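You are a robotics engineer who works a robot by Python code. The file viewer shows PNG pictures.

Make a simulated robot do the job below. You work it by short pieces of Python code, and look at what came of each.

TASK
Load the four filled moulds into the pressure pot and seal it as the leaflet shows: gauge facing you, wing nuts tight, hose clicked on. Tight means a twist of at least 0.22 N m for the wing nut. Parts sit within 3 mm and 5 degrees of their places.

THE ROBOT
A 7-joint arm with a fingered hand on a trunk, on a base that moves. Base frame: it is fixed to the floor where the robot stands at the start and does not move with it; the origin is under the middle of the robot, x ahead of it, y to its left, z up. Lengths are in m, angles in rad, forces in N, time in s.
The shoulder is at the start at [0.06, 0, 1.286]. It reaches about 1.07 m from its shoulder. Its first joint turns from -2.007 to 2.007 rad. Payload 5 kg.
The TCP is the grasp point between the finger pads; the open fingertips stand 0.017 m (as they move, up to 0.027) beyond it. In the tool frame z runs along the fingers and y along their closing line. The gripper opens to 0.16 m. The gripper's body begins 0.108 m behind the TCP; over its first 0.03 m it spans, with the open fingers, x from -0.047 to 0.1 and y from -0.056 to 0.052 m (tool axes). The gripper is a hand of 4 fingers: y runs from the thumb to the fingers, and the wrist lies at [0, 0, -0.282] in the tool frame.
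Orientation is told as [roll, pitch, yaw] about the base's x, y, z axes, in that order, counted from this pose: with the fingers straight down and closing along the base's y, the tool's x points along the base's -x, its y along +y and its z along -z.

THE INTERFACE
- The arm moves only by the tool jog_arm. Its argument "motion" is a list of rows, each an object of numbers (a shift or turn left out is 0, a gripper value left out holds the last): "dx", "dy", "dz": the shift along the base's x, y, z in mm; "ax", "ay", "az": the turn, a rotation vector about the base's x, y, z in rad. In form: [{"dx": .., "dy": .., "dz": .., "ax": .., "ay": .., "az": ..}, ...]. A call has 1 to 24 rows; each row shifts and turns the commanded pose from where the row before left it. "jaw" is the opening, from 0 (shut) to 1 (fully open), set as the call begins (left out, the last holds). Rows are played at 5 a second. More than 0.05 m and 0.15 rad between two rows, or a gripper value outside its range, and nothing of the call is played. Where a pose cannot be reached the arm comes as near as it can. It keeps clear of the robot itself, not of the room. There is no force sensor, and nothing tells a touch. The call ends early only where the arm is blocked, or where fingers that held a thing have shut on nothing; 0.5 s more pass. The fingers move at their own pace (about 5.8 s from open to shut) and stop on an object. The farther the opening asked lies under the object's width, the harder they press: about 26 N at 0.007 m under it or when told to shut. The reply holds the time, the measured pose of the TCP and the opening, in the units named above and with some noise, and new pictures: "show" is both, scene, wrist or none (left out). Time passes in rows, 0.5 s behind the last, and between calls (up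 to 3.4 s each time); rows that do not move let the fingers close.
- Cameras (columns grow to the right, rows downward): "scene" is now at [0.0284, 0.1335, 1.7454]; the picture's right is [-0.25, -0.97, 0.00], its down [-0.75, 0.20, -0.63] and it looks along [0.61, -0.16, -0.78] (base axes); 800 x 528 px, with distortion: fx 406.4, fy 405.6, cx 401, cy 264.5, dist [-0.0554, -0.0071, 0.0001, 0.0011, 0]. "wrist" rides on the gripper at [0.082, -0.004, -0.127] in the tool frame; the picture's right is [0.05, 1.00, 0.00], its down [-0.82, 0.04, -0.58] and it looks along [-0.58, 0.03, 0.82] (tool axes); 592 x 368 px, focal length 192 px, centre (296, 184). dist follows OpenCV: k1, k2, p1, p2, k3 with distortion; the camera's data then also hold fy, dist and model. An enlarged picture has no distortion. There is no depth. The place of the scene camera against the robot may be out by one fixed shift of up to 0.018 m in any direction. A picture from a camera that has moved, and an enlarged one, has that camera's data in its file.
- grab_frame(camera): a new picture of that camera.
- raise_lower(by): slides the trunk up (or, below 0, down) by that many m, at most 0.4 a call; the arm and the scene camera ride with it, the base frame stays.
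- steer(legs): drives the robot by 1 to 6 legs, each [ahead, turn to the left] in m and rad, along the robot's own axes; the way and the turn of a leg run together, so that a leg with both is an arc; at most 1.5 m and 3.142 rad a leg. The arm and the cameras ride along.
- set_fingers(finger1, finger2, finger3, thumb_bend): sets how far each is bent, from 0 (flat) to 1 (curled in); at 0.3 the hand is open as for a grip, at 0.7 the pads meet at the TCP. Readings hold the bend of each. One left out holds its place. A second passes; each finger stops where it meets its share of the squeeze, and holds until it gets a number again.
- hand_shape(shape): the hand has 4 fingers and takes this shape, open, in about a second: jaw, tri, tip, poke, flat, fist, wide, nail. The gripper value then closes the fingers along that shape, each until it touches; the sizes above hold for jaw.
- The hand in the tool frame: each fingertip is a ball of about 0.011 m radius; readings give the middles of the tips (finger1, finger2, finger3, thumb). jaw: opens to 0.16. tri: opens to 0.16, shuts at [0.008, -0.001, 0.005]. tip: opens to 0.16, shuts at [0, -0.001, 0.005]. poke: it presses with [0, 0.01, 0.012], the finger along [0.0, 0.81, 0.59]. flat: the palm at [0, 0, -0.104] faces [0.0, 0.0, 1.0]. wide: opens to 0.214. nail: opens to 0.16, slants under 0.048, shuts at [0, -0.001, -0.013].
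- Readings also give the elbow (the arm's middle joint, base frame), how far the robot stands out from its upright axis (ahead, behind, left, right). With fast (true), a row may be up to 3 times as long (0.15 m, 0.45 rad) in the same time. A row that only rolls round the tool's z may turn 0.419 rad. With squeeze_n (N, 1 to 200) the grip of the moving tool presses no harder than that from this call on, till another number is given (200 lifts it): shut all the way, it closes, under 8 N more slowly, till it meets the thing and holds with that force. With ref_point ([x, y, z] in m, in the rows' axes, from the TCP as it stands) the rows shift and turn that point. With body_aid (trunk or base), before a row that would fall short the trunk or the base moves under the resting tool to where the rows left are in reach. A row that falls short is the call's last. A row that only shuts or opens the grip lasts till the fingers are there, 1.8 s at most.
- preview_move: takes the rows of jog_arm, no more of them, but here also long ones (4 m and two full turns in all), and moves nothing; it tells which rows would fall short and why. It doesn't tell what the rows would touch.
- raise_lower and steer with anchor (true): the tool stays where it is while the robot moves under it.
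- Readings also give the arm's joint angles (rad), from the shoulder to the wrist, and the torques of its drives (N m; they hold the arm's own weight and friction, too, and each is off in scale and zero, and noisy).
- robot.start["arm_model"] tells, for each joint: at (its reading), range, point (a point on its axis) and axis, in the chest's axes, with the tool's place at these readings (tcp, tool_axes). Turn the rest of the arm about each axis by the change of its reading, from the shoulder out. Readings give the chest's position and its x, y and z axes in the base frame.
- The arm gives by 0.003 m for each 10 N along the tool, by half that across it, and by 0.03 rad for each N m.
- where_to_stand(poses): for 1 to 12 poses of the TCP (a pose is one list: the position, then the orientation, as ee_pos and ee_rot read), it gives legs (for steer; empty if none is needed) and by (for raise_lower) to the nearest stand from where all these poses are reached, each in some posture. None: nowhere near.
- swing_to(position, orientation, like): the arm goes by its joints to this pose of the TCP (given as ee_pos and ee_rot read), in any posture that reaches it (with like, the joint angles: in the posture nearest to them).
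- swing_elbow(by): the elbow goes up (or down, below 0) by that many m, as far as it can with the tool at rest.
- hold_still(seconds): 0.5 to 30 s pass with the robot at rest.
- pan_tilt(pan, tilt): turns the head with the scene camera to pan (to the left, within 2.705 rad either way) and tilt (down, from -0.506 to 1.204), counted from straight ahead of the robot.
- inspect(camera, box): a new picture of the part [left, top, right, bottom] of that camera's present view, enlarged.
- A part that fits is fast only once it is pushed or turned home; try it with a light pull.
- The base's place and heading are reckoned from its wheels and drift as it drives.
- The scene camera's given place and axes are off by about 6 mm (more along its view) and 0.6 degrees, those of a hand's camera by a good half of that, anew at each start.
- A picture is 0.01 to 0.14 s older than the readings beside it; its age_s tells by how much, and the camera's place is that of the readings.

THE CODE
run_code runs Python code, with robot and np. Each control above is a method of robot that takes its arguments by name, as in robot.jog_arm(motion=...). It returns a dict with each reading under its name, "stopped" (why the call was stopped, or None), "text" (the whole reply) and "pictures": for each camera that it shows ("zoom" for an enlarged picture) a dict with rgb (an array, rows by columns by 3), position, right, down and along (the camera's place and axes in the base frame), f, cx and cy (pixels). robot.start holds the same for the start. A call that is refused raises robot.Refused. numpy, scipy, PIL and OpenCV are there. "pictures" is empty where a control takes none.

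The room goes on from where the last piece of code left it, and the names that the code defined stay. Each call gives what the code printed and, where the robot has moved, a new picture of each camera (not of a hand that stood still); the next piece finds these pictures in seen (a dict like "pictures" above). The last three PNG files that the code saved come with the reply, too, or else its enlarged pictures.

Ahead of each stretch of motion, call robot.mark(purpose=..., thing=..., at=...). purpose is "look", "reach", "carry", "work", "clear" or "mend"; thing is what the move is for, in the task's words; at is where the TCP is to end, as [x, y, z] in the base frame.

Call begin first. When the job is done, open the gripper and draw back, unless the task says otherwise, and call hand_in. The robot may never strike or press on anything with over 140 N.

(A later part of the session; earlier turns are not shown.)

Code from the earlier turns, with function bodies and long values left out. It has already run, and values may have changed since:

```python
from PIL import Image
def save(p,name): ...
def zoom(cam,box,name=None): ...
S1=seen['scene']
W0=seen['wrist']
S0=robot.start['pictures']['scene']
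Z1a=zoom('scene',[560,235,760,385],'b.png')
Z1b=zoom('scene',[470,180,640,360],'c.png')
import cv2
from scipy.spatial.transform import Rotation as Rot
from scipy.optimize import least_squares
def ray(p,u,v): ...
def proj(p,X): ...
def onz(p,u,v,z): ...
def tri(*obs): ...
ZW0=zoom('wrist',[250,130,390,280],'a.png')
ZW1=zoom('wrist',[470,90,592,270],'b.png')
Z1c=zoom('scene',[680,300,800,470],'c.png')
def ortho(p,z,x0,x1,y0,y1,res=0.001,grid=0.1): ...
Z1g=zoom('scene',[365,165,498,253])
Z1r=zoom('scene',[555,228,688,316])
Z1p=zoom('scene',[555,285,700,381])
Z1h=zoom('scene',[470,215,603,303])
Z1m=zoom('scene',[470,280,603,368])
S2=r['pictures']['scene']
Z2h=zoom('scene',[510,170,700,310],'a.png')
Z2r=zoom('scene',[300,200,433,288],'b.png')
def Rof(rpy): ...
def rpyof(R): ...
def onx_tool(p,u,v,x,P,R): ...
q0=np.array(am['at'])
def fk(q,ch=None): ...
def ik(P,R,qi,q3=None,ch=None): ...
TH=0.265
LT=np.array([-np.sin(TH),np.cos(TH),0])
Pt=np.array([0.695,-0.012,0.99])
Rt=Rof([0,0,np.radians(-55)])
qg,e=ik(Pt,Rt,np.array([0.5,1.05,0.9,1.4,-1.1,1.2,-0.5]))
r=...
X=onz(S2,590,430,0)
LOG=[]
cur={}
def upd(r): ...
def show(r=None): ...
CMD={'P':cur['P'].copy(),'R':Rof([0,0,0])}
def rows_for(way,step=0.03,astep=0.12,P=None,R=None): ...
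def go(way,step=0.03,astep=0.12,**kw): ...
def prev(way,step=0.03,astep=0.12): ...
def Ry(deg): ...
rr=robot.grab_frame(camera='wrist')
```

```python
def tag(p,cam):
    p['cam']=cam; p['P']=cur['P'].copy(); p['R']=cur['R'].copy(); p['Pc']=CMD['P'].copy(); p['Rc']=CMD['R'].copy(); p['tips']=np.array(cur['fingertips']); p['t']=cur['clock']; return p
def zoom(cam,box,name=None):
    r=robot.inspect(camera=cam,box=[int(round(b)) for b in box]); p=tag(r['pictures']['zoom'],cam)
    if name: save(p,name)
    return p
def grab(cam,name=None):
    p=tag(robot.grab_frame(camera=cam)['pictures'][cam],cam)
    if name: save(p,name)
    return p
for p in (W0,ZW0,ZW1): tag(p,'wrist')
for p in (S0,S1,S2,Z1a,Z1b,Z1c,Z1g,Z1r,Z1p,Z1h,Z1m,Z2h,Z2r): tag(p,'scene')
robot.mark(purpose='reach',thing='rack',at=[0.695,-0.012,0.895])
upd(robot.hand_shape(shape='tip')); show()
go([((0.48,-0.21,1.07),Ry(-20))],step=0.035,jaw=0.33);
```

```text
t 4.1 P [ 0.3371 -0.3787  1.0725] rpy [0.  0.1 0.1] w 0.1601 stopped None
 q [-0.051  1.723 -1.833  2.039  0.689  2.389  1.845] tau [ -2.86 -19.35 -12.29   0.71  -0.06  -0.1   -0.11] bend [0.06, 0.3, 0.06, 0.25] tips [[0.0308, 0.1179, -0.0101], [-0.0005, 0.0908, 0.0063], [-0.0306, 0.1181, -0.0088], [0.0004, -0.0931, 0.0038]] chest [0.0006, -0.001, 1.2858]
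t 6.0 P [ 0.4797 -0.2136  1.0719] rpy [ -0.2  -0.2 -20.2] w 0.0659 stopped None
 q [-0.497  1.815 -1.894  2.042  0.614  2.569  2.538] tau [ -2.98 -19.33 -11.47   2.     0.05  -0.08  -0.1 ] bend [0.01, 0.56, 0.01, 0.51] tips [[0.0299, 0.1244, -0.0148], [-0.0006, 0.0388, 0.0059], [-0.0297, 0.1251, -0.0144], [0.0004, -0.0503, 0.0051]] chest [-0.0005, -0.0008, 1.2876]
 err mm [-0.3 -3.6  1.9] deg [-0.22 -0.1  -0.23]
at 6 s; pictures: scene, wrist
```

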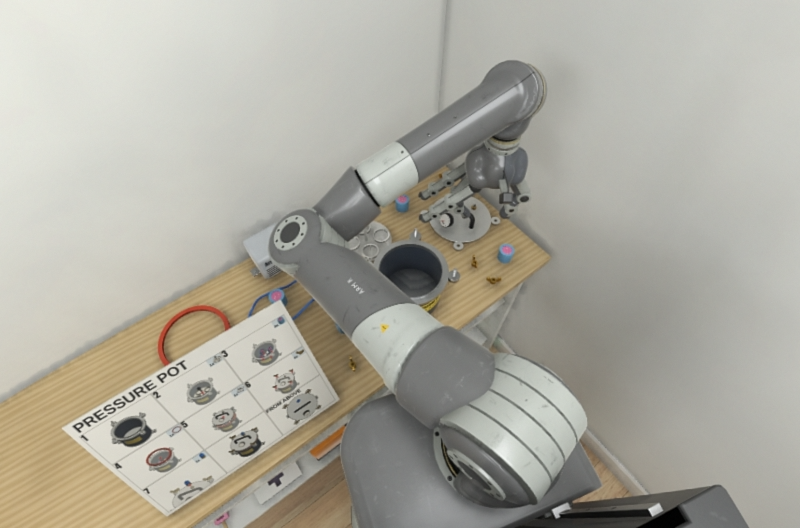

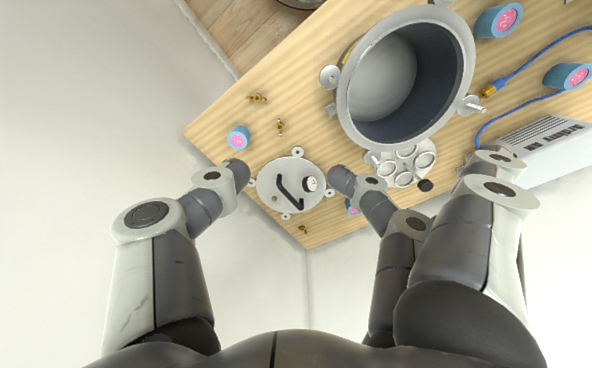

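```python
W3=grab('wrist'); S3=grab('scene')
Z3p=zoom('scene',[350,225,490,318],'a.png'); Z3l=zoom('scene',[385,185,525,278],'b.png')
ZW3p=zoom('wrist',[290,0,530,160],'c.png')
ZW3l=zoom('wrist',[220,135,400,247]); ZW3n=zoom('wrist',[170,70,330,170]); ZW3r=zoom('wrist',[340,125,460,200])
print(W3['position'],S3['position'],S2['position'])
print(cur['R'].T@(W3['position']-cur['P']))
for uv in [(416,223),(371,180)]: print('f2',onx_tool(W3,*uv,0.011,cur['P'],cur['R']))
for uv in [(499,189),(497,158)]: print('f1',onx_tool(W3,*uv,0.041,cur['P'],cur['R']))
for uv in [(146,215),(211,176)]: print('th',onx_tool(W3,*uv,0.012,cur['P'],cur['R']))
```

```text
[ 0.4015 -0.1889  1.1996] [0.0176 0.1286 1.7365] [0.0176 0.128  1.7356]
[ 0.0815 -0.0042 -0.1279]
f2 [ 0.011   0.0618 -0.0587]
f2 [ 0.011   0.0508 -0.0199]
f1 [ 0.041   0.0771 -0.0684]
f1 [ 0.041   0.1012 -0.0403]
th [ 0.012  -0.0728 -0.0608]
th [ 0.012  -0.0546 -0.0248]
at 6 s; pictures: a.png, b.png, c.png
```

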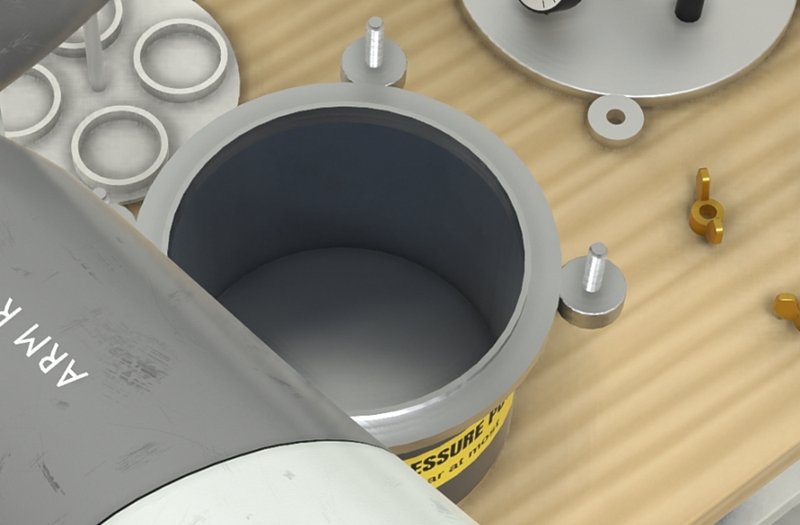

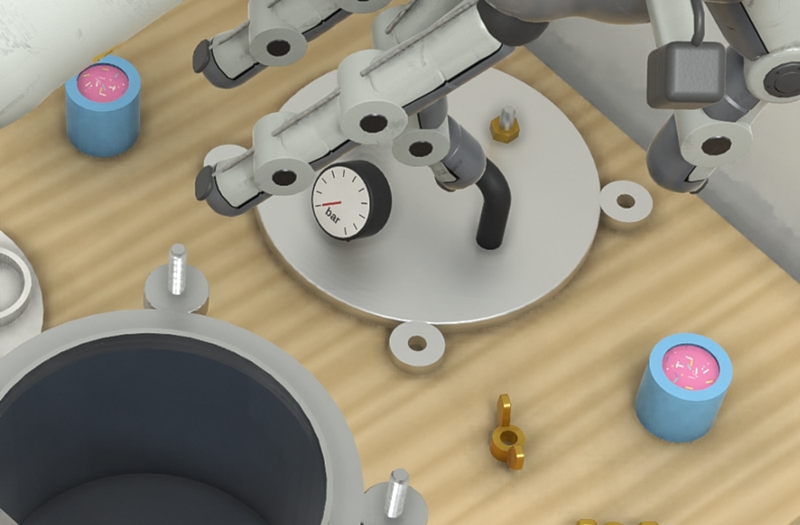

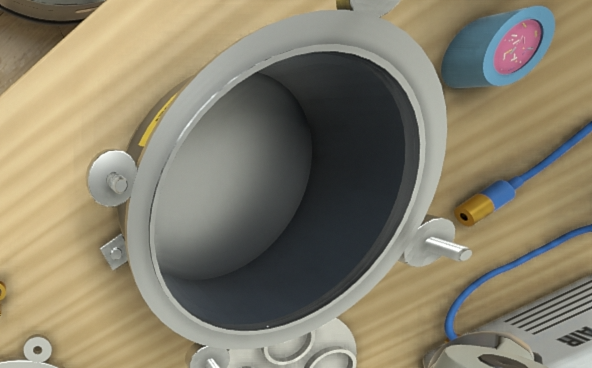

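```python
save(ZW3l,'a.png');save(ZW3n,'b.png');save(ZW3r,'c.png')
```

```text
at 6 s; pictures: a.png, b.png, c.png
```

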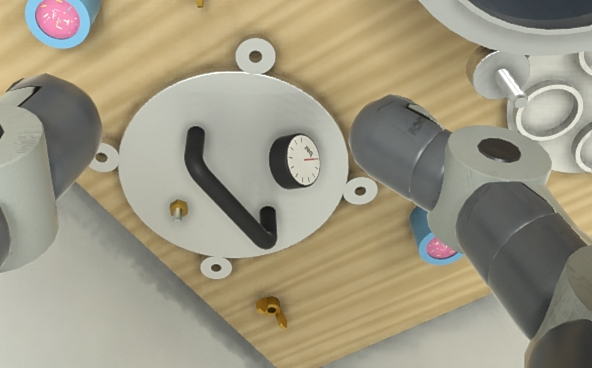

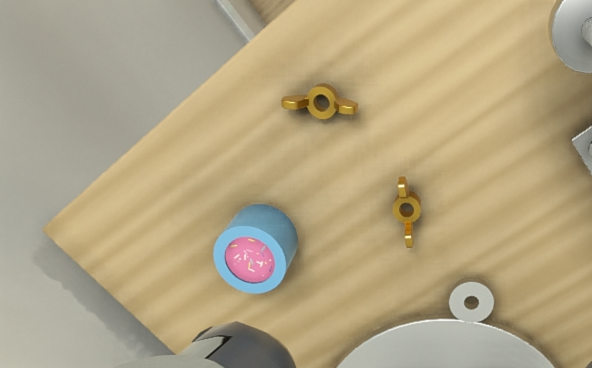

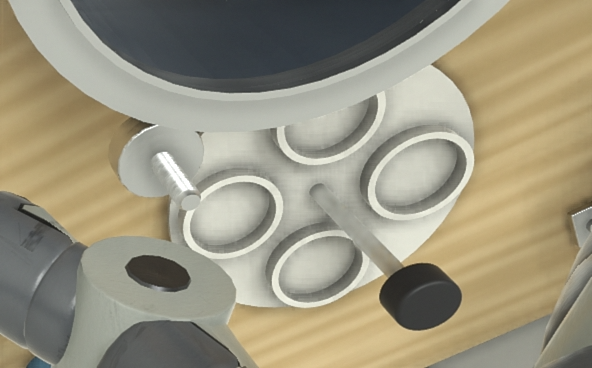

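```python
Pt=np.array([0.69,-0.015,1.03]); Rt=Ry(-55)
qg,e=ik(Pt,Rt,np.array([0.5,1.05,0.9,1.4,-1.1,1.2,-0.5])); print(qg,e)
try:
    r=robot.swing_to(position=Pt.tolist(),orientation=rpyof(Rt).tolist(),like=qg.tolist()); upd(r); CMD['P'],CMD['R']=Pt,Rt; show(); print(r['text'])
except robot.Refused as ex: print('refused',ex)
```

```text
[ 0.5827  1.0021  0.9     1.4766 -1.1988  1.272  -0.4631] 1.0019123259067252e-09
t 13.2 P [ 0.6903 -0.0146  1.0302] rpy [ -0.1   0.1 -55.1] w 0.0521 stopped None
 q [ 0.592  1.016  0.92   1.473 -1.225  1.286 -0.457] tau [ -3.04 -25.34  11.11  -7.37  -0.11  -0.15  -0.13] bend [0.02, 0.57, 0.02, 0.57] tips [[0.0297, 0.1234, -0.0137], [0.0001, 0.0357, 0.0058], [-0.0301, 0.1229, -0.0134], [-0.0001, -0.0393, 0.004]] chest [-0.0005, -0.0003, 1.2874]
clock: 13.2
ee_pos: [0.6903, -0.0146, 1.0302]
ee_rot: [-0.002, 0.001, -0.962]
gripper_width: 0.0521
shape: tip
bend: [0.02, 0.57, 0.02, 0.57]
fingertips: [[0.0297, 0.1234, -0.0137], [0.0001, 0.0357, 0.0058], [-0.0301, 0.1229, -0.0134], [-0.0001, -0.0393, 0.004]]
joint angles: [0.592, 1.016, 0.92, 1.473, -1.225, 1.286, -0.457]
joint torques: [-3.04, -25.34, 11.11, -7.37, -0.11, -0.15, -0.13]
elbow: [0.3615, -0.1665, 1.4714]
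trunk travel left (down, up): [-0.895, 0.095]
robot x, y, heading: [0.0011, 0.0026, -0.001]
stands out: [0.827, 0.302, 0.345, 0.345]
chest position: [-0.0005, -0.0003, 1.2874]
chest axes: [[1.0, 0.0, -0.0001], [0.0, 1.0, -0.0001], [0.0001, 0.0001, 1.0]]
head pan, tilt: [-0.353, 1.0]
at 13 s; pictures: scene, wrist
```

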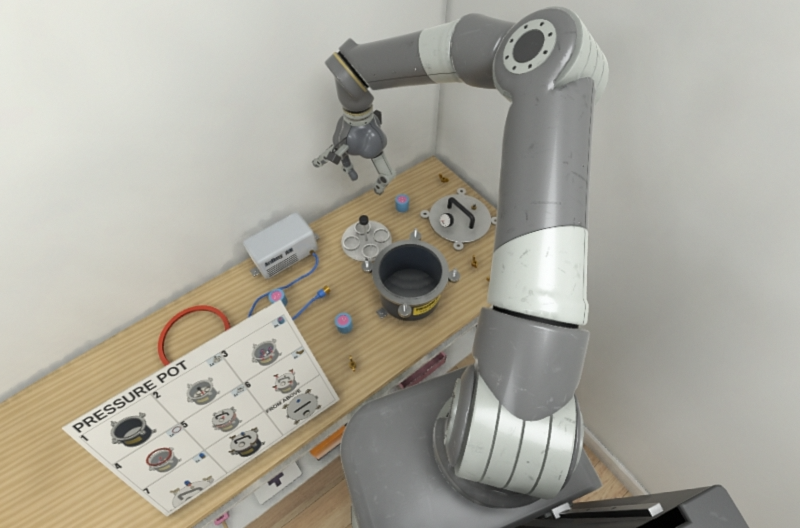

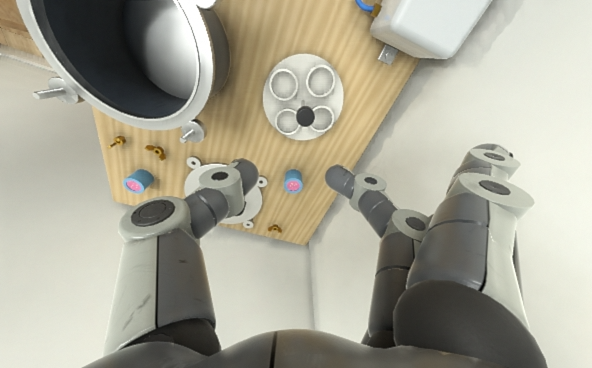

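```python
W4=grab('wrist'); S4=grab('scene')
Z4p=zoom('scene',[340,225,485,321],'a.png'); Z4l=zoom('scene',[375,165,510,254],'b.png'); Z4h=zoom('scene',[285,100,440,202],'c.png')
Z4r=zoom('scene',[300,200,433,288]); Z4m=zoom('scene',[250,275,400,375])
ZW4r=zoom('wrist',[223,47,383,147]); ZW4p=zoom('wrist',[0,0,260,162]); ZW4l=zoom('wrist',[170,145,330,245]); ZW4n=zoom('wrist',[90,110,230,197])
```

```text
at 13 s; pictures: a.png, b.png, c.png
```

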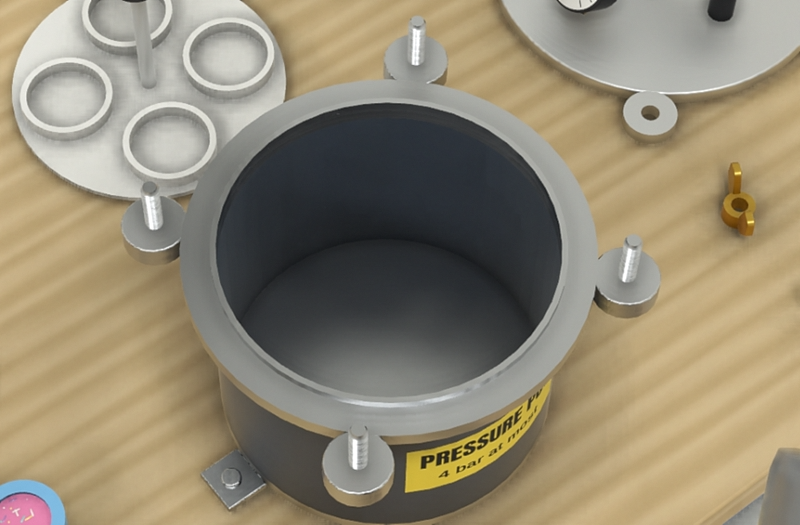

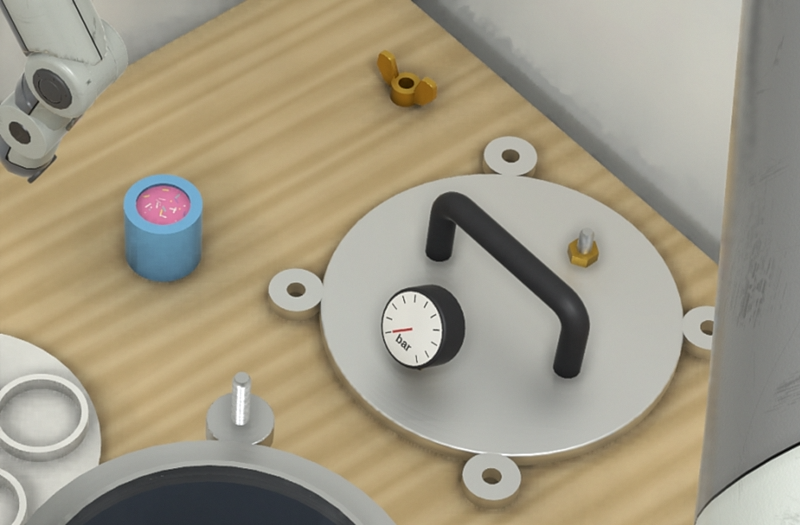

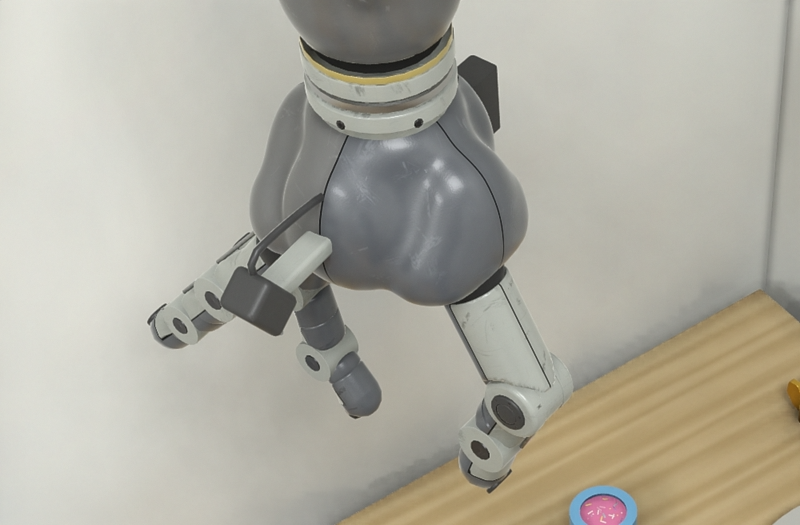

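```python
save(ZW4r,'a.png');save(ZW4p,'b.png');save(ZW4l,'c.png')
```

```text
at 13 s; pictures: a.png, b.png, c.png
```

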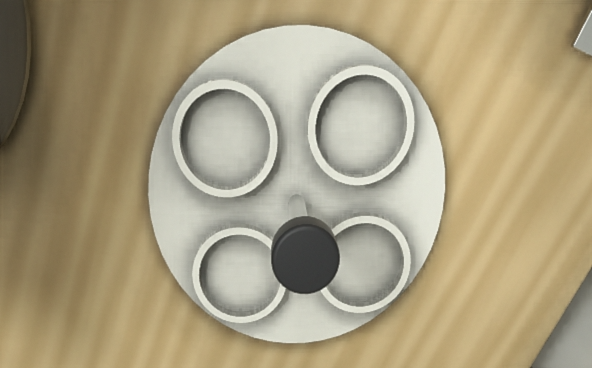

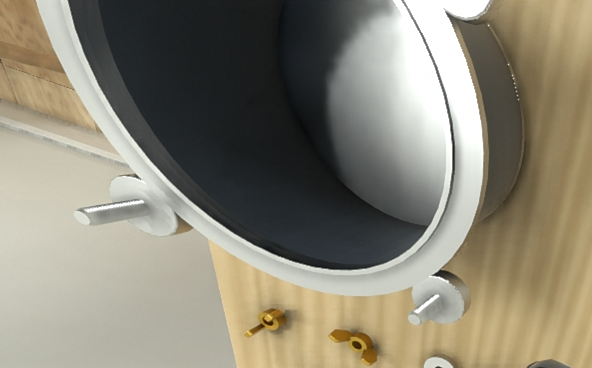

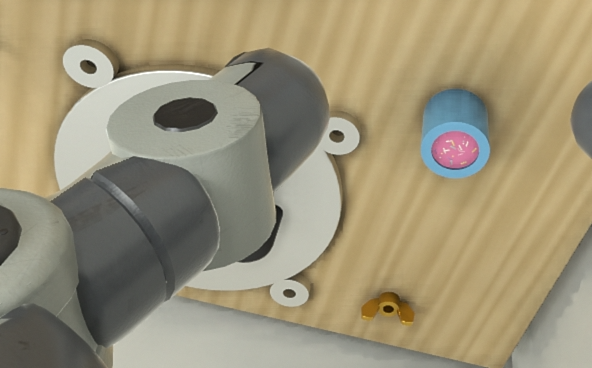

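```python
save(ZW4n,'a.png');save(Z4r,'b.png');save(Z4m,'c.png')
```

```text
at 13 s; pictures: a.png, b.png, c.png
```

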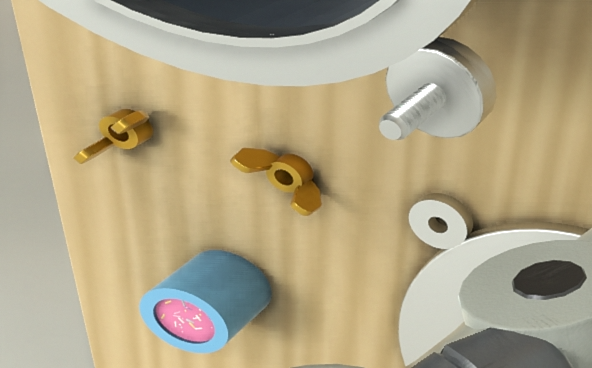

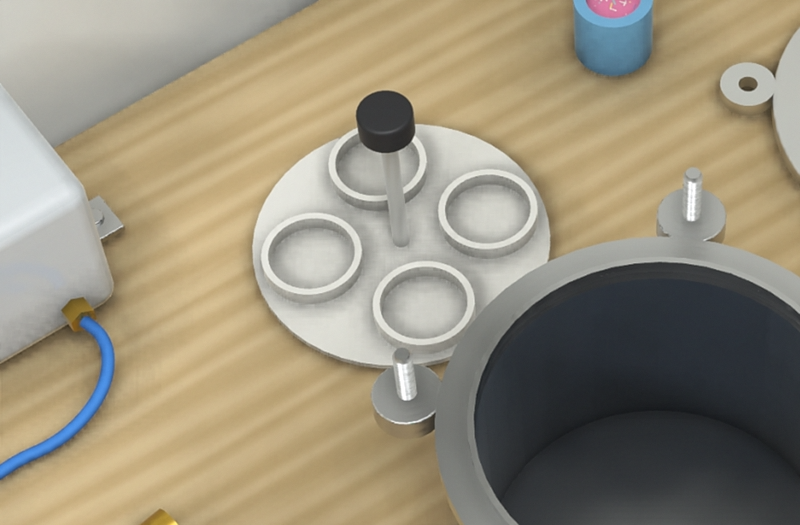

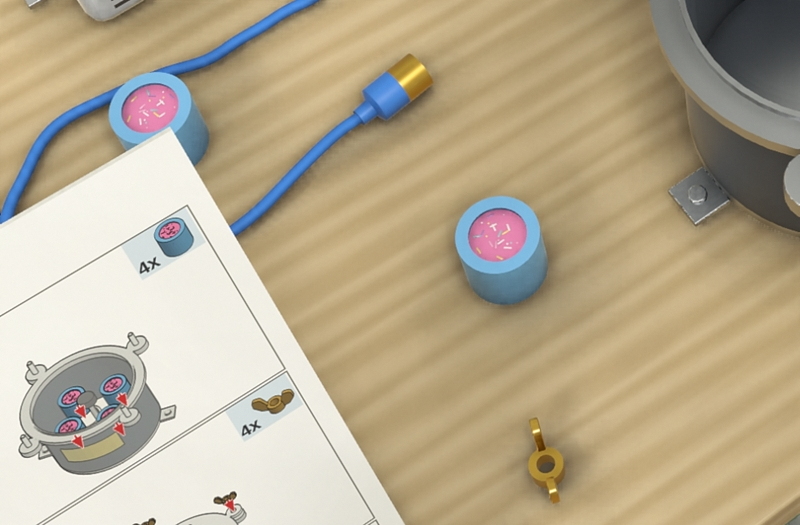

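```python
OBS=[]
def add(p,**pts):
    for k,uv in pts.items(): OBS.append((p,k,uv))
add(Z4p,sBR=(417,21),sBL=(149,187),sFR=(633,241),sFL=(359,431),eA=(650,113),N2=(739,204),tabL=(230,475))
add(Z4l,eD=(296,289),eC=(510,156),N4=(406,83),M4=(163,203),nip=(587,233))
add(Z3l,eB=(626,201),M3=(691,366),N2=(509,438),eA=(417,343),nip=(508,110),sBR=(178,249),sFR=(399,475))
add(Z4r,rL=(311,253),rF=(377,164),rN=(424,303),rR=(488,209),knob=(385,112))
add(Z4m,M1=(498,235),M2=(150,107),N1=(546,464))
add(ZW4r,rN=(225,138),rL=(361,125),rR=(240,275),rF=(363,264),knob=(305.5,259.5))
add(ZW4p,sFR=(82,217))
add(ZW4l,eA=(88,66),eD=(337,135),eC=(289,293),M4=(455,150),N4=(388,309))
add(ZW4n,N3=(119,132),N2=(284,177),sBR=(390,129),M3=(184,320))
add(ZW3p,sFR=(119,184),sBL=(466,255),M1=(519,46),tabR=(115,253))
add(ZW3l,eA=(255,56),eD=(359,190),eC=(216,267),eB=(101,157),N4=(271,310),nip=(177,218))
add(ZW3n,N3=(321,102),N2=(406,209),M3=(250,259))
add(ZW3r,sBR=(191,201),rL=(421,175),rR=(233,217),rF=(320,268),knob=(424,297))
add(ZW0,N3=(331,64),N2=(342,124),M3=(259,130),eA=(348,174),eB=(221,201),eC=(253,279),eD=(364,259),M4=(400,304),tabR=(448,126))
add(ZW1,N1=(481,69),M2=(466,253),sFL=(441,164))
add(Z1r,rL=(298,182),rF=(428,165),rN=(352,306),rR=(485,287),knob=(495,136),sBL=(320,330))
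add(Z1b,N1=(273,474),M1=(350,369),M2=(266,178),sFL=(540,490),tabL=(450,443))
add(Z1c,M3=(492,302),eB=(542,201),eC=(524,36),nip=(525,104))
CAL={'wrist':np.zeros(6),'scene':np.zeros(6),'shift':np.zeros(3),'view':{}}
def vkey(p): return (p['cam'],)+tuple(np.round(p['position'],4))+tuple(np.round(p['along'],4))
def cal(p,C=None):
    C=CAL if C is None else C
    M=np.stack([p['right'],p['down'],p['along']],1); U,_,Vt=np.linalg.svd(M); M=U@Vt
    c=C[p['cam']]; o=np.array(p['position'])+M@c[:3]+(C['shift'] if p['cam']=='scene' else 0)
    M=M@Rot.from_rotvec(c[3:]).as_matrix()
    v=C['view'].get(vkey(p))
    if v is not None:
        Q=Rot.from_rotvec(v[3:]).as_matrix(); piv=p['P'] if p['cam']=='wrist' else o
        o=piv+Q@(o-piv)+v[:3]; M=Q@M
    q=dict(p); q.update(position=o,right=M[:,0],down=M[:,1],along=M[:,2]); return q
PTS={}
LEVEL=[['sBR','sBL','sFR','sFL'],['eA','eB','eC','eD'],['M1','M2','M3','M4'],['N1','N2','N3','N4'],['rL','rF','rN','rR']]
def BA(verbose=True):
    names=sorted({k for _,k,_ in OBS}); views=sorted({vkey(p) for p,_,_ in OBS})
    for n in names:
        if n not in PTS: PTS[n]=tri(*[(cal(p),*uv) for p,k,uv in OBS if k==n])[0]
    pics={}
    for p,k,uv in OBS: pics.setdefault(id(p),[p,[],[]]); pics[id(p)][1].append(names.index(k)); pics[id(p)][2].append(uv)
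    def unpack(x):
        C={'wrist':x[:6],'scene':x[6:12],'shift':x[12:15],'view':{v:x[15+6*i:21+6*i] for i,v in enumerate(views)}}
        return C,x[15+6*len(views):].reshape(-1,3)
    def f(x):
        C,X=unpack(x); e=[]
        for p,idx,uv in pics.values(): e.append(((proj(cal(p,C),X[idx])-np.array(uv))/1.0).ravel())
        e.append(C['wrist']/([0.004]*3+[0.006]*3)); e.append(C['scene']/([0.006,0.006,0.01]+[0.01]*3)); e.append(C['shift']/0.01)
        for v in views: e.append(C['view'][v]/([0.0004]*3+[0.0012]*3))
        for g in LEVEL:
            z=np.array([X[names.index(n),2] for n in g]); e.append((z-z.mean())/0.0002)
        return np.concatenate(e)
    x0=np.concatenate([CAL['wrist'],CAL['scene'],CAL['shift']]+[CAL['view'].get(v,np.zeros(6)) for v in views]+[PTS[n] for n in names])
    s=least_squares(f,x0,x_scale=0.001,loss='soft_l1',f_scale=2.0,max_nfev=25); C,X=unpack(s.x); CAL.update(C)
    sd=np.sqrt(np.diag(np.linalg.inv(s.jac.T@s.jac))); SD=sd[15+6*len(views):].reshape(-1,3)
    for n,x_ in zip(names,X): PTS[n]=x_
    print('cost',s.cost,len(s.fun)); print('wrist',C['wrist'],sd[:6]); print('scene',C['scene'],C['shift'])
    if verbose:
        for v in views: print(v[:4],C['view'][v])
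        for n,x_,d in zip(names,X,SD): print(n,x_,d)
    for p,k,uv in OBS:
        e=proj(cal(p),PTS[k])[0]-uv
        if np.linalg.norm(e)>2.5: print('res',k,p['cam'],p['t'],e)
BA()
```

```text
cost 39.61037989412675 245
wrist [ 0.0033 -0.0017 -0.0018  0.006   0.0033  0.0059] [0.0024 0.0034 0.0036 0.0018 0.0024 0.0033]
scene [-0.0046  0.0028 -0.0012 -0.0015 -0.0106 -0.0039] [-0.0017 -0.0005 -0.0016]
('scene', np.float64(0.0013), np.float64(0.1982), np.float64(1.728)) [-0.     -0.     -0.      0.     -0.0004  0.0003]
('scene', np.float64(0.0176), np.float64(0.1282), np.float64(1.7364)) [-0.      0.0001  0.      0.0004  0.0001 -0.0001]
('scene', np.float64(0.0176), np.float64(0.1286), np.float64(1.7365)) [ 0.     -0.0001 -0.      0.0001  0.0001 -0.0001]
('wrist', np.float64(0.255), np.float64(-0.3847), np.float64(1.1983)) [ 0.0002 -0.      0.0003  0.0006 -0.0006 -0.0007]
('wrist', np.float64(0.4015), np.float64(-0.1889), np.float64(1.1996)) [-0.0005  0.0001 -0.0002  0.0002  0.0013  0.0002]
('wrist', np.float64(0.6386), np.float64(0.0497), np.float64(1.1565)) [ 0.0002 -0.0001 -0.0001 -0.0004 -0.      0.0004]
M1 [0.4612 0.1321 0.8214] [0.0033 0.0036 0.0045]
M2 [0.5859 0.2757 0.8214] [0.0034 0.0041 0.0045]
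M3 [ 0.5121 -0.3453  0.8214] [0.0021 0.0018 0.0045]
M4 [ 0.7823 -0.1379  0.8214] [0.0018 0.002  0.0045]
N1 [0.3561 0.1416 0.7934] [0.0036 0.0039 0.0046]
N2 [ 0.52   -0.2562  0.7934] [0.0022 0.002  0.0046]
N3 [ 0.4522 -0.2795  0.7934] [0.0024 0.0021 0.0046]
N4 [ 0.8424 -0.2999  0.7934] [0.0014 0.0014 0.0046]
eA [ 0.5885 -0.2375  0.7915] [0.0019 0.0019 0.0046]
eB [ 0.635  -0.3786  0.7915] [0.0016 0.0014 0.0046]
eC [ 0.776  -0.332   0.7915] [0.0013 0.0013 0.0046]
eD [ 0.7294 -0.1911  0.7915] [0.0017 0.0018 0.0046]
knob [0.6986 0.0015 0.8839] [0.0022 0.0027 0.0044]
nip [ 0.6987 -0.3371  0.8106] [0.0049 0.0034 0.0078]
rF [0.7416 0.0005 0.7956] [0.0022 0.0027 0.0046]
rL [0.6996 0.0461 0.7957] [0.0024 0.0029 0.0046]
rN [0.6537 0.0035 0.7957] [0.0024 0.0028 0.0046]
rR [ 0.6962 -0.0419  0.7957] [0.0021 0.0025 0.0046]
sBL [0.5409 0.0381 0.932 ] [0.0027 0.003  0.0043]
sBR [ 0.5858 -0.1032  0.9321] [0.0022 0.0024 0.0043]
sFL [ 0.3984 -0.0074  0.9319] [0.0031 0.0031 0.0043]
sFR [ 0.4442 -0.1483  0.9319] [0.0026 0.0025 0.0043]
tabL [0.462  0.0338 0.7974] [0.0068 0.0036 0.0133]
tabR [ 0.5195 -0.1441  0.7909] [0.0027 0.0026 0.0053]
res knob scene 13.2 [-0.1786  2.5382]
res knob wrist 6.0 [0.3174 5.4582]
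res sFL wrist 0.0 [0.7797 3.1738]
at 13 s; pictures: none, as the robot has not moved
```

```python
def circ(c,r,n=(0,0,1),N=72):
    n=np.array(n,float); n/=np.linalg.norm(n); a=np.cross(n,[1,0,0] if abs(n[0])<0.9 else [0,1,0]); a/=np.linalg.norm(a); b=np.cross(n,a)
    t=np.linspace(0,2*np.pi,N); return np.array(c)+r*(np.outer(np.cos(t),a)+np.outer(np.sin(t),b))
def overlay(p,curves=(),pts=(),name='a.png',sc=1.5,tips=False,col=(255,0,0)):
    q=cal(p); im=cv2.resize(p['rgb'],None,fx=sc,fy=sc,interpolation=cv2.INTER_CUBIC); curves=list(curves)
    if tips:
        for t in p['tips']:
            X=p['P']+p['R']@t; curves.append(circ(X,0.011,X-q['position']))
    for c in curves:
        uv=(proj(q,c)+0.5)*sc-0.5; cv2.polylines(im,[np.round(uv*16).astype(np.int32)],False,col,1,cv2.LINE_AA,4)
    for X in pts:
        u,v=(proj(q,X)[0]+0.5)*sc-0.5; cv2.drawMarker(im,(int(round(u)),int(round(v))),(0,255,0),cv2.MARKER_CROSS,9,1)
    Image.fromarray(im).save(name)
ZW4t=zoom('wrist',[205,125,385,237]); Z4t=zoom('scene',[285,130,418,218])
overlay(ZW4t,tips=True,name='a.png',sc=2); overlay(Z4t,tips=True,name='b.png'); overlay(Z3l,tips=True,name='c.png')
```

```text
at 13 s; pictures: a.png, b.png, c.png
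```

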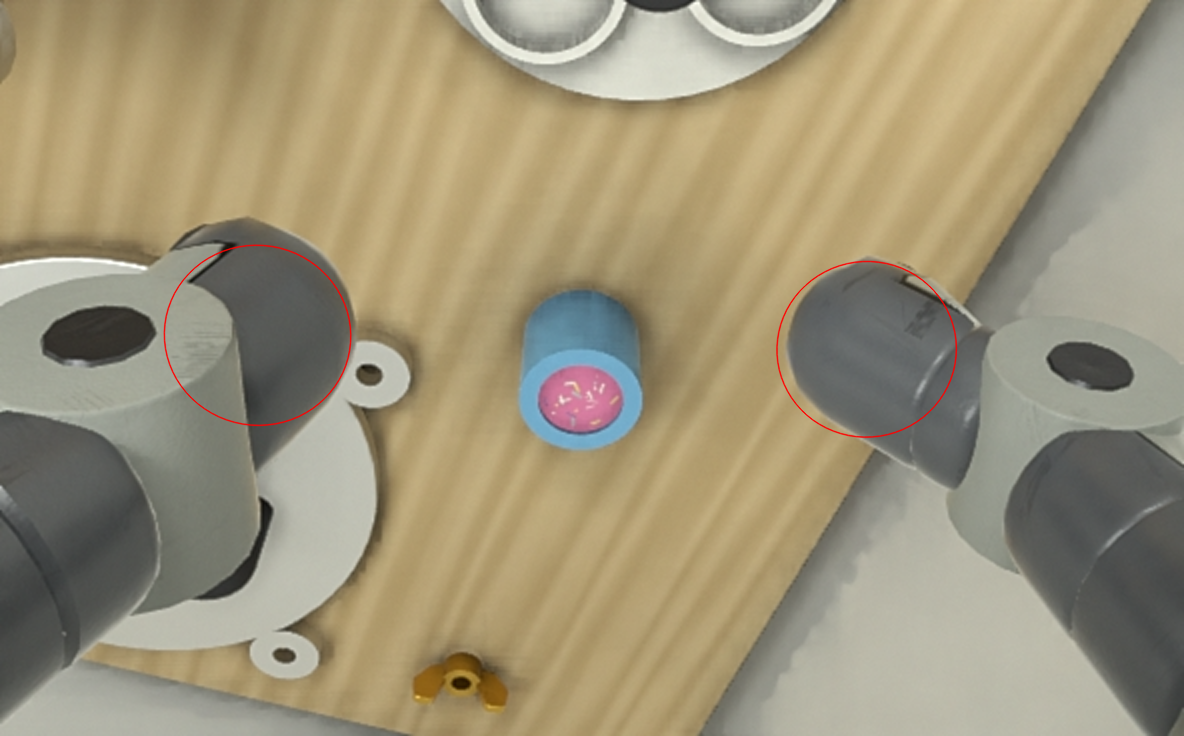

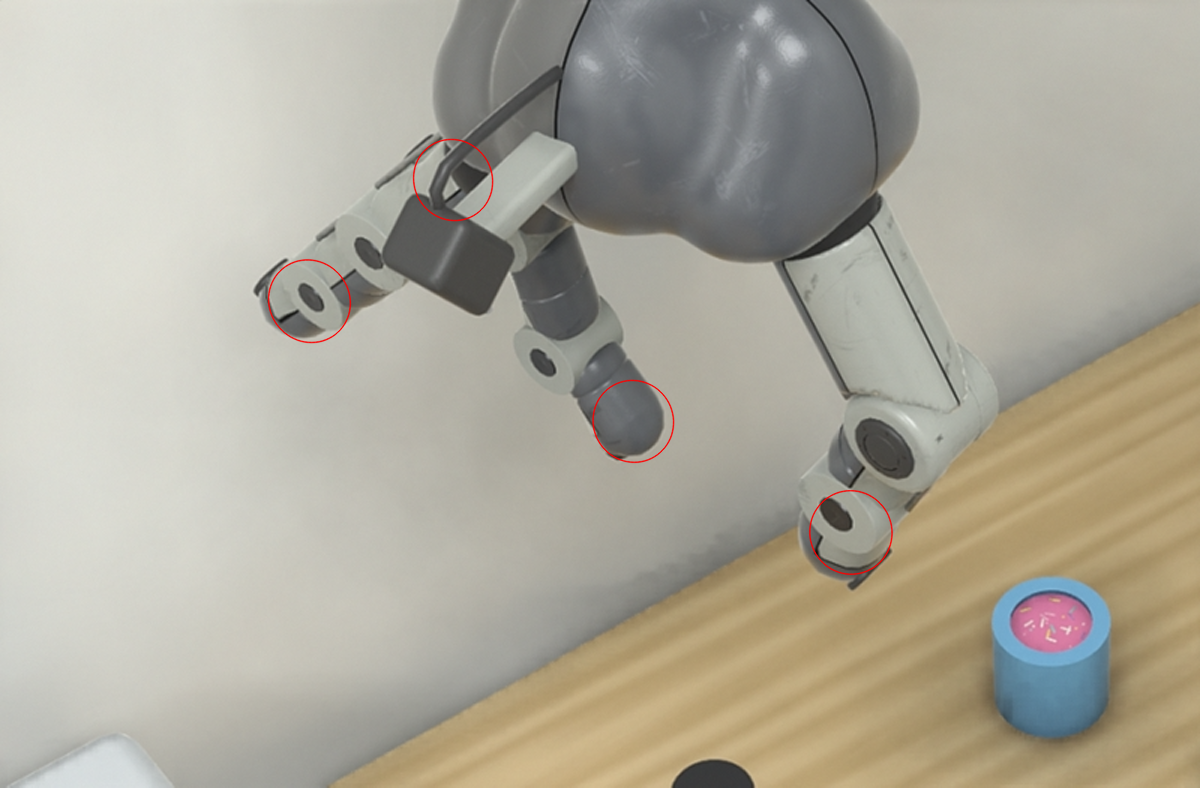

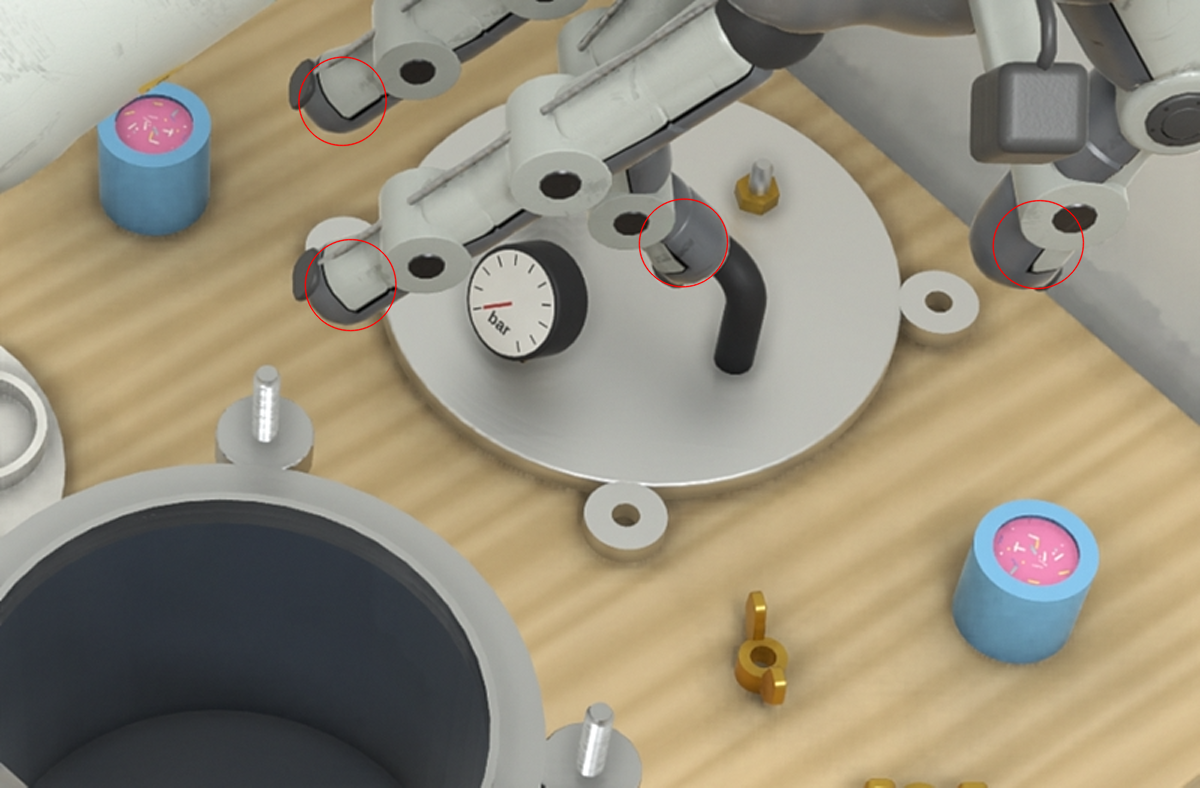

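```python
KN=[]
def known(p,i,uv): KN.append((p,p['P']+p['R']@p['tips'][i],np.array(uv,float)))
known(ZW4t,1,(435,170));known(ZW4t,3,(124,162));known(Z4t,1,(417,280));known(Z4t,3,(564,355));known(Z4t,0,(199,199));known(Z3l,0,(231,189));known(Z3l,2,(227,61))
OBS=[o for o in OBS if not (o[1]=='knob' and o[0] is ZW3r)]; add(ZW3r,knob=(424,301))
def BA(verbose=True):
    names=sorted({k for _,k,_ in OBS}); views=sorted({vkey(p) for p,_,_ in OBS})
    for n in names:
        if n not in PTS: PTS[n]=tri(*[(cal(p),*uv) for p,k,uv in OBS if k==n])[0]
    pics={}
    for p,k,uv in OBS: pics.setdefault(id(p),[p,[],[]]); pics[id(p)][1].append(names.index(k)); pics[id(p)][2].append(uv)
    def unpack(x):
        C={'wrist':x[:6],'scene':x[6:12],'shift':x[12:15],'view':{v:x[15+6*i:21+6*i] for i,v in enumerate(views)}}
        return C,x[15+6*len(views):].reshape(-1,3)
    def f(x):
        C,X=unpack(x); e=[]
        for p,idx,uv in pics.values(): e.append(((proj(cal(p,C),X[idx])-np.array(uv))/1.0).ravel())
        C0=dict(C); C0['view']={}
        for p,Xk,uv in KN:
            q=cal(p,C0); e.append((proj(q,Xk)[0]-uv)/q['f']*((Xk-q['position'])@q['along'])/0.0008)
        e.append(C['wrist']/([0.004]*3+[0.006]*3)); e.append(C['scene']/([0.006,0.006,0.01]+[0.01]*3)); e.append(C['shift']/0.01)
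        for v in views: e.append(C['view'][v]/([0.0004]*3+[0.0012]*3))
        for g in LEVEL:
            z=np.array([X[names.index(n),2] for n in g]); e.append((z-z.mean())/0.0002)
        return np.concatenate(e)
    x0=np.concatenate([CAL['wrist'],CAL['scene'],CAL['shift']]+[CAL['view'].get(v,np.zeros(6)) for v in views]+[PTS[n] for n in names])
    s=least_squares(f,x0,x_scale=0.001,loss='soft_l1',f_scale=2.0,max_nfev=15); C,X=unpack(s.x); CAL.update(C)
    sd=np.sqrt(np.diag(np.linalg.inv(s.jac.T@s.jac))); SD=sd[15+6*len(views):].reshape(-1,3)
    for n,x_ in zip(names,X): PTS[n]=x_
    print('cost',s.cost,len(s.fun)); print('wrist',C['wrist'],sd[:6]); print('scene',C['scene'],C['shift'])
    if verbose:
        for v in views: print(v[0],np.array(v[1:4]),C['view'][v])
        for n,x_,d in zip(names,X,SD): print(n,x_,d)
    for p,k,uv in OBS:
        e=proj(cal(p),PTS[k])[0]-uv
        if np.linalg.norm(e)>2.5: print('res',k,p['cam'],p['t'],e)
BA()
def fitcirc(obs,z0,fixz=False):
    # obs: list of (pic,[uv..]) on one horizontal circle
    X=np.array([onz(cal(p),*uv,z0) for p,L in obs for uv in L]); c=X.mean(0)
    def f(x):
        z=z0 if fixz else x[2]
        return np.array([np.linalg.norm(onz(cal(p),*uv,z)[:2]-x[:2])-x[3] for p,L in obs for uv in L]+[(x[2]-z0)*1e-3])
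    s=least_squares(f,[c[0],c[1],z0,np.linalg.norm(X-c,axis=1).mean()]); return s.x,round(float(np.abs(s.fun).max()),4)
PC=np.mean([PTS[k] for k in LEVEL[0]],0); print('pot',PC,[ (round(np.degrees(np.arctan2(*(PTS[k]-PC)[1::-1])),2),round(np.linalg.norm((PTS[k]-PC)[:2]),4)) for k in LEVEL[0]])
print('inner lip',fitcirc([(Z4p,[(216,245),(390,103),(562,245),(390,398)]),(ZW3p,[(155,245),(260,330),(419,135),(335,52)]),(ZW4p,[(355,270),(446,150),(118,135)])],0.91))
print('flange',fitcirc([(Z4p,[(180,255),(390,80),(598,250),(440,429)]),(ZW3p,[(127,235),(255,349),(447,120)]),(ZW4p,[(355,296),(483,150)])],0.90))
print('floor',fitcirc([(Z4p,[(386,239),(243,318),(528,318),(300,260),(470,260)]),(ZW3p,[(312,150),(262,74),(190,280),(280,232)])],0.79))
print('plate',fitcirc([(Z4r,[(253,240),(410,124),(550,240),(370,360)]),(ZW4r,[(149,185),(298,25),(445,180),(295,343)])],0.79))
print('ring in',fitcirc([(ZW4r,[(181,135),(225,89),(270,142),(226,188)])],PTS['rN'][2],True),'out',fitcirc([(ZW4r,[(173,135),(224,80),(278,142),(226,197)])],PTS['rN'][2],True))
print('knob',fitcirc([(ZW4r,[(271,260),(305,225),(340,260),(305,294)])],PTS['knob'][2],True))
print('mould',fitcirc([(Z4m,[(455,235),(498,196),(541,235),(498,274)])],PTS['M1'][2],True))
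```

```text
cost 36.51431685953365 259
wrist [ 0.0036 -0.001   0.0016  0.0061  0.0024  0.0068] [0.0006 0.0006 0.0014 0.0017 0.0013 0.0017]
scene [-0.0039  0.0041  0.0003 -0.0013 -0.0098 -0.0027] [ 0.0023 -0.0011 -0.0047]
scene [0.0013 0.1982 1.728 ] [-0.     -0.      0.     -0.0001 -0.0006  0.0003]
scene [0.0176 0.1282 1.7364] [ 0.0001  0.0001  0.0001  0.0003 -0.0004  0.0001]
scene [0.0176 0.1286 1.7365] [ 0.0001 -0.0001  0.     -0.     -0.0004  0.0001]
wrist [ 0.255  -0.3847  1.1983] [ 0.0002 -0.0001  0.0003  0.0006 -0.0006 -0.0007]
wrist [ 0.4015 -0.1889  1.1996] [-0.0007  0.0001 -0.0003  0.0001  0.0014  0.0003]
wrist [0.6386 0.0497 1.1565] [ 0.0001 -0.     -0.0001 -0.0004 -0.0001  0.0002]
M1 [0.4636 0.1302 0.8204] [0.0011 0.001  0.0013]
M2 [0.588  0.2731 0.8204] [0.0013 0.0012 0.0013]
M3 [ 0.5137 -0.3454  0.8204] [0.0009 0.0007 0.0013]
M4 [ 0.7832 -0.1392  0.8204] [0.0009 0.0008 0.0013]
N1 [0.3589 0.1398 0.7925] [0.0012 0.0011 0.0013]
N2 [ 0.5218 -0.2567  0.7924] [0.0008 0.0006 0.0013]
N3 [ 0.4542 -0.2798  0.7925] [0.0009 0.0007 0.0013]
N4 [ 0.8429 -0.3006  0.7925] [0.0011 0.0009 0.0013]
eA [ 0.5899 -0.2382  0.7906] [0.0008 0.0006 0.0014]
eB [ 0.6362 -0.3788  0.7906] [0.0009 0.0008 0.0014]
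eC [ 0.7767 -0.3326  0.7906] [0.0009 0.0008 0.0014]
eD [ 0.7304 -0.1921  0.7906] [0.0009 0.0007 0.0014]
knob [ 0.7001 -0.0002  0.8827] [0.0009 0.0007 0.0013]
nip [ 0.703  -0.3399  0.8051] [0.0047 0.0031 0.0062]
rF [ 0.7428 -0.0013  0.7947] [0.0009 0.0007 0.0014]
rL [0.701  0.0442 0.7948] [0.0009 0.0008 0.0014]
rN [0.6553 0.0018 0.7947] [0.0009 0.0007 0.0014]
rR [ 0.6975 -0.0435  0.7948] [0.0008 0.0007 0.0014]
sBL [0.5428 0.0364 0.9305] [0.0009 0.0008 0.0012]
sBR [ 0.5875 -0.1044  0.9306] [0.0007 0.0006 0.0012]
sFL [ 0.4008 -0.0086  0.9304] [0.001  0.0009 0.0012]
sFR [ 0.4463 -0.1491  0.9304] [0.0009 0.0007 0.0012]
tabL [0.4642 0.0322 0.7965] [0.0061 0.0018 0.0125]
tabR [ 0.5214 -0.145   0.79  ] [0.0015 0.0012 0.003 ]
res sFL wrist 0.0 [0.7473 3.051 ]
pot [ 0.4944 -0.0564  0.9305] [(np.float64(-27.25), np.float64(0.1048)), (np.float64(62.43), np.float64(0.1048)), (np.float64(-117.43), np.float64(0.1044)), (np.float64(152.93), np.float64(0.1051))]
inner lip (array([ 0.4939, -0.057 ,  0.9078,  0.0759]), 0.0027)
flange (array([ 0.4949, -0.0565,  0.9022,  0.0918]), 0.0009)
floor (array([ 0.4953, -0.057 ,  0.7865,  0.0763]), 0.001)
plate (array([ 0.6997, -0.0002,  0.7881,  0.0715]), 0.0007)
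ring in (array([0.6561, 0.0019, 0.7947, 0.0203]), 0.0) out (array([0.6563, 0.0017, 0.7947, 0.0239]), 0.0)
knob (array([ 0.7002, -0.0006,  0.8827,  0.0129]), 0.0001)
mould (array([0.4633, 0.1301, 0.8204, 0.0203]), 0.0001)
at 13 s; pictures: none, as the robot has not moved
```

```python
def totool(p,X): return p['R'].T@(X-p['P'])
for n,a,b in [('f2j3',(ZW4t,545,183),(Z4t,362,241)),('thj3',(ZW4t,49,168),(Z4t,557,343)),('thj2',(W4,152,211),(Z4t,587,299)),('f1j3',(W4,493,156),(Z4t,207,198)),('f1j2',(W4,493,187),(Z4t,247,168)),
  ('f1j2',(W3,499,189),(Z3l,373,123)),('f1j3',(W3,497,158),(Z3l,284,177)),('f2j3',(W3,371,180),(Z3l,421,149)),('thj3',(W3,211,176),(Z3l,716,145)),('thj2',(W3,146,215),(Z3l,785,80)),
  ('open f1j2',(ZW1,341,183),(Z2h,307,305)),('open f1j3',(ZW1,286,112),(Z2h,252,353))]:
    X,e=tri((cal(a[0]),*a[1:]),(cal(b[0]),*b[1:])); print(n,totool(a[0],X),e)
print('f2j2',onx_tool(cal(W4),415,223,0.013,W4['P'],W4['R']))
print('open th',onx_tool(cal(W0),146,215,0.017,W0['P'],W0['R']),onx_tool(cal(W0),157,174,0.016,W0['P'],W0['R']))
print('th base',onx_tool(cal(Z4t),553,150,0.0,W4['P'],W4['R']), 'f1 base',onx_tool(cal(Z3l),515,15,0.03,W3['P'],W3['R']))
print('cam box',tri((cal(Z4h),258,300),(cal(Z4h),258,300.01))[0] if 0 else '')
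```

```text
f2j3 [ 0.0106  0.0536 -0.0143] [0.0002, 0.0002]
thj3 [ 0.0132 -0.0476 -0.0192] [0.0, 0.0]
thj2 [ 0.0167 -0.0667 -0.0568] [0.0001, 0.0001]
f1j3 [ 0.0411  0.1051 -0.0329] [0.0003, 0.0003]
f1j2 [ 0.0427  0.0757 -0.0651] [0.0003, 0.0003]
f1j2 [ 0.0426  0.0793 -0.0673] [0.0003, 0.0003]
f1j3 [ 0.041   0.1075 -0.0362] [0.0002, 0.0002]
f2j3 [ 0.0115  0.0552 -0.0163] [0.0002, 0.0002]
thj3 [ 0.0124 -0.0516 -0.0198] [0.0003, 0.0003]
thj2 [ 0.0179 -0.0652 -0.0616] [0.0006, 0.0006]
open f1j2 [ 0.0428  0.0696 -0.0601] [0.0002, 0.0002]
open f1j3 [ 0.0412  0.0844 -0.0214] [0.0001, 0.0001]
f2j2 [ 0.013   0.0623 -0.0556]
open th [ 0.017  -0.0676 -0.0598] [ 0.016  -0.0836 -0.0239]
th base [ 0.     -0.0416 -0.1034] f1 base [ 0.03    0.0356 -0.106 ]
cam box
at 13 s; pictures: none, as the robot has not moved
```

```python
robot.mark(purpose='reach',thing='rack',at=[0.700,0.0,0.88])
r=robot.set_fingers(finger2=0.0,thumb_bend=0.0); upd(r); show()
Z5t=zoom('scene',[285,100,440,202],'a.png')
```

```text
t 14.5 P [ 0.6904 -0.0148  1.03  ] rpy [ -0.1   0.2 -55.1] w 0.1906 stopped None
 q [ 0.592  1.018  0.92   1.473 -1.225  1.286 -0.457] tau [ -2.8  -25.93  11.42  -7.02  -0.01  -0.12  -0.12] bend [0.02, 0.34, 0.02, 0.39] tips [[0.0297, 0.1234, -0.0137], [0.0006, 0.0831, 0.0029], [-0.0301, 0.1229, -0.0134], [-0.0005, -0.0785, 0.0035]] chest [-0.0005, -0.0004, 1.2874]
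at 14 s; pictures: scene, wrist, a.png
```

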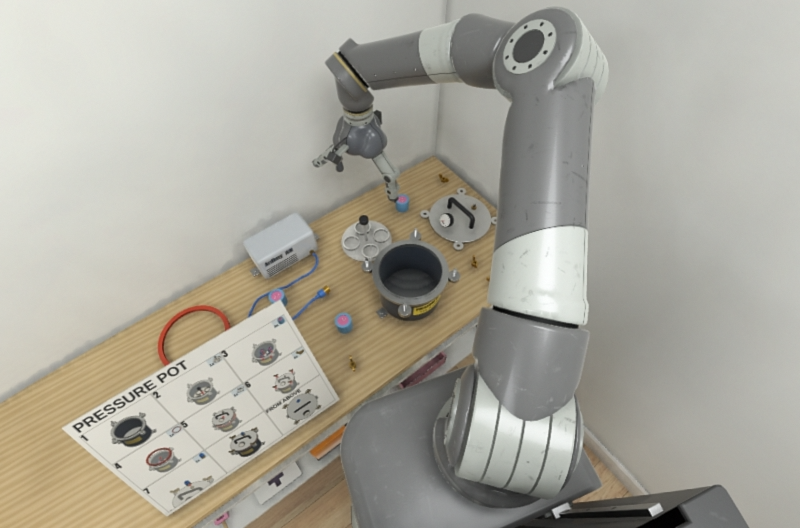

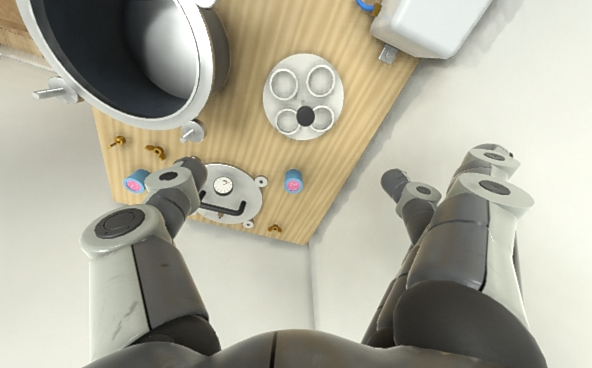

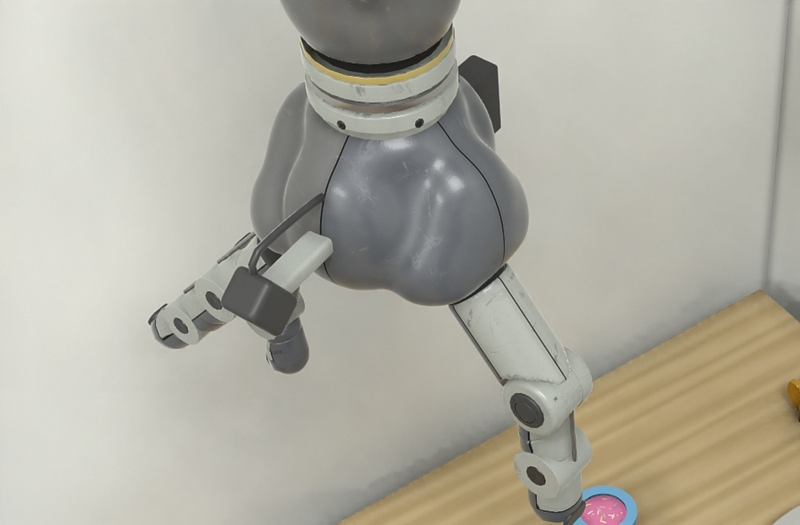

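```python
r=robot.hand_shape(shape='flat'); upd(r); show()
Z5t=zoom('scene',[285,100,440,202],'a.png')
```

```text
t 15.4 P [ 0.6903 -0.0148  1.03  ] rpy [ -0.1   0.2 -55.1] w 0.0 stopped None
 q [ 0.592  1.018  0.92   1.473 -1.225  1.288 -0.459] tau [ -2.97 -26.    11.42  -7.27   0.02  -0.2   -0.05] bend [0.59, 0.53, 0.59, 0.3] tips [[0.0302, 0.0221, 0.0196], [0.0, 0.0361, 0.0202], [-0.03, 0.0219, 0.0194], [-0.0006, 0.0206, 0.004]] chest [-0.0005, -0.0004, 1.2874]
at 15 s; pictures: scene, wrist, a.png
```

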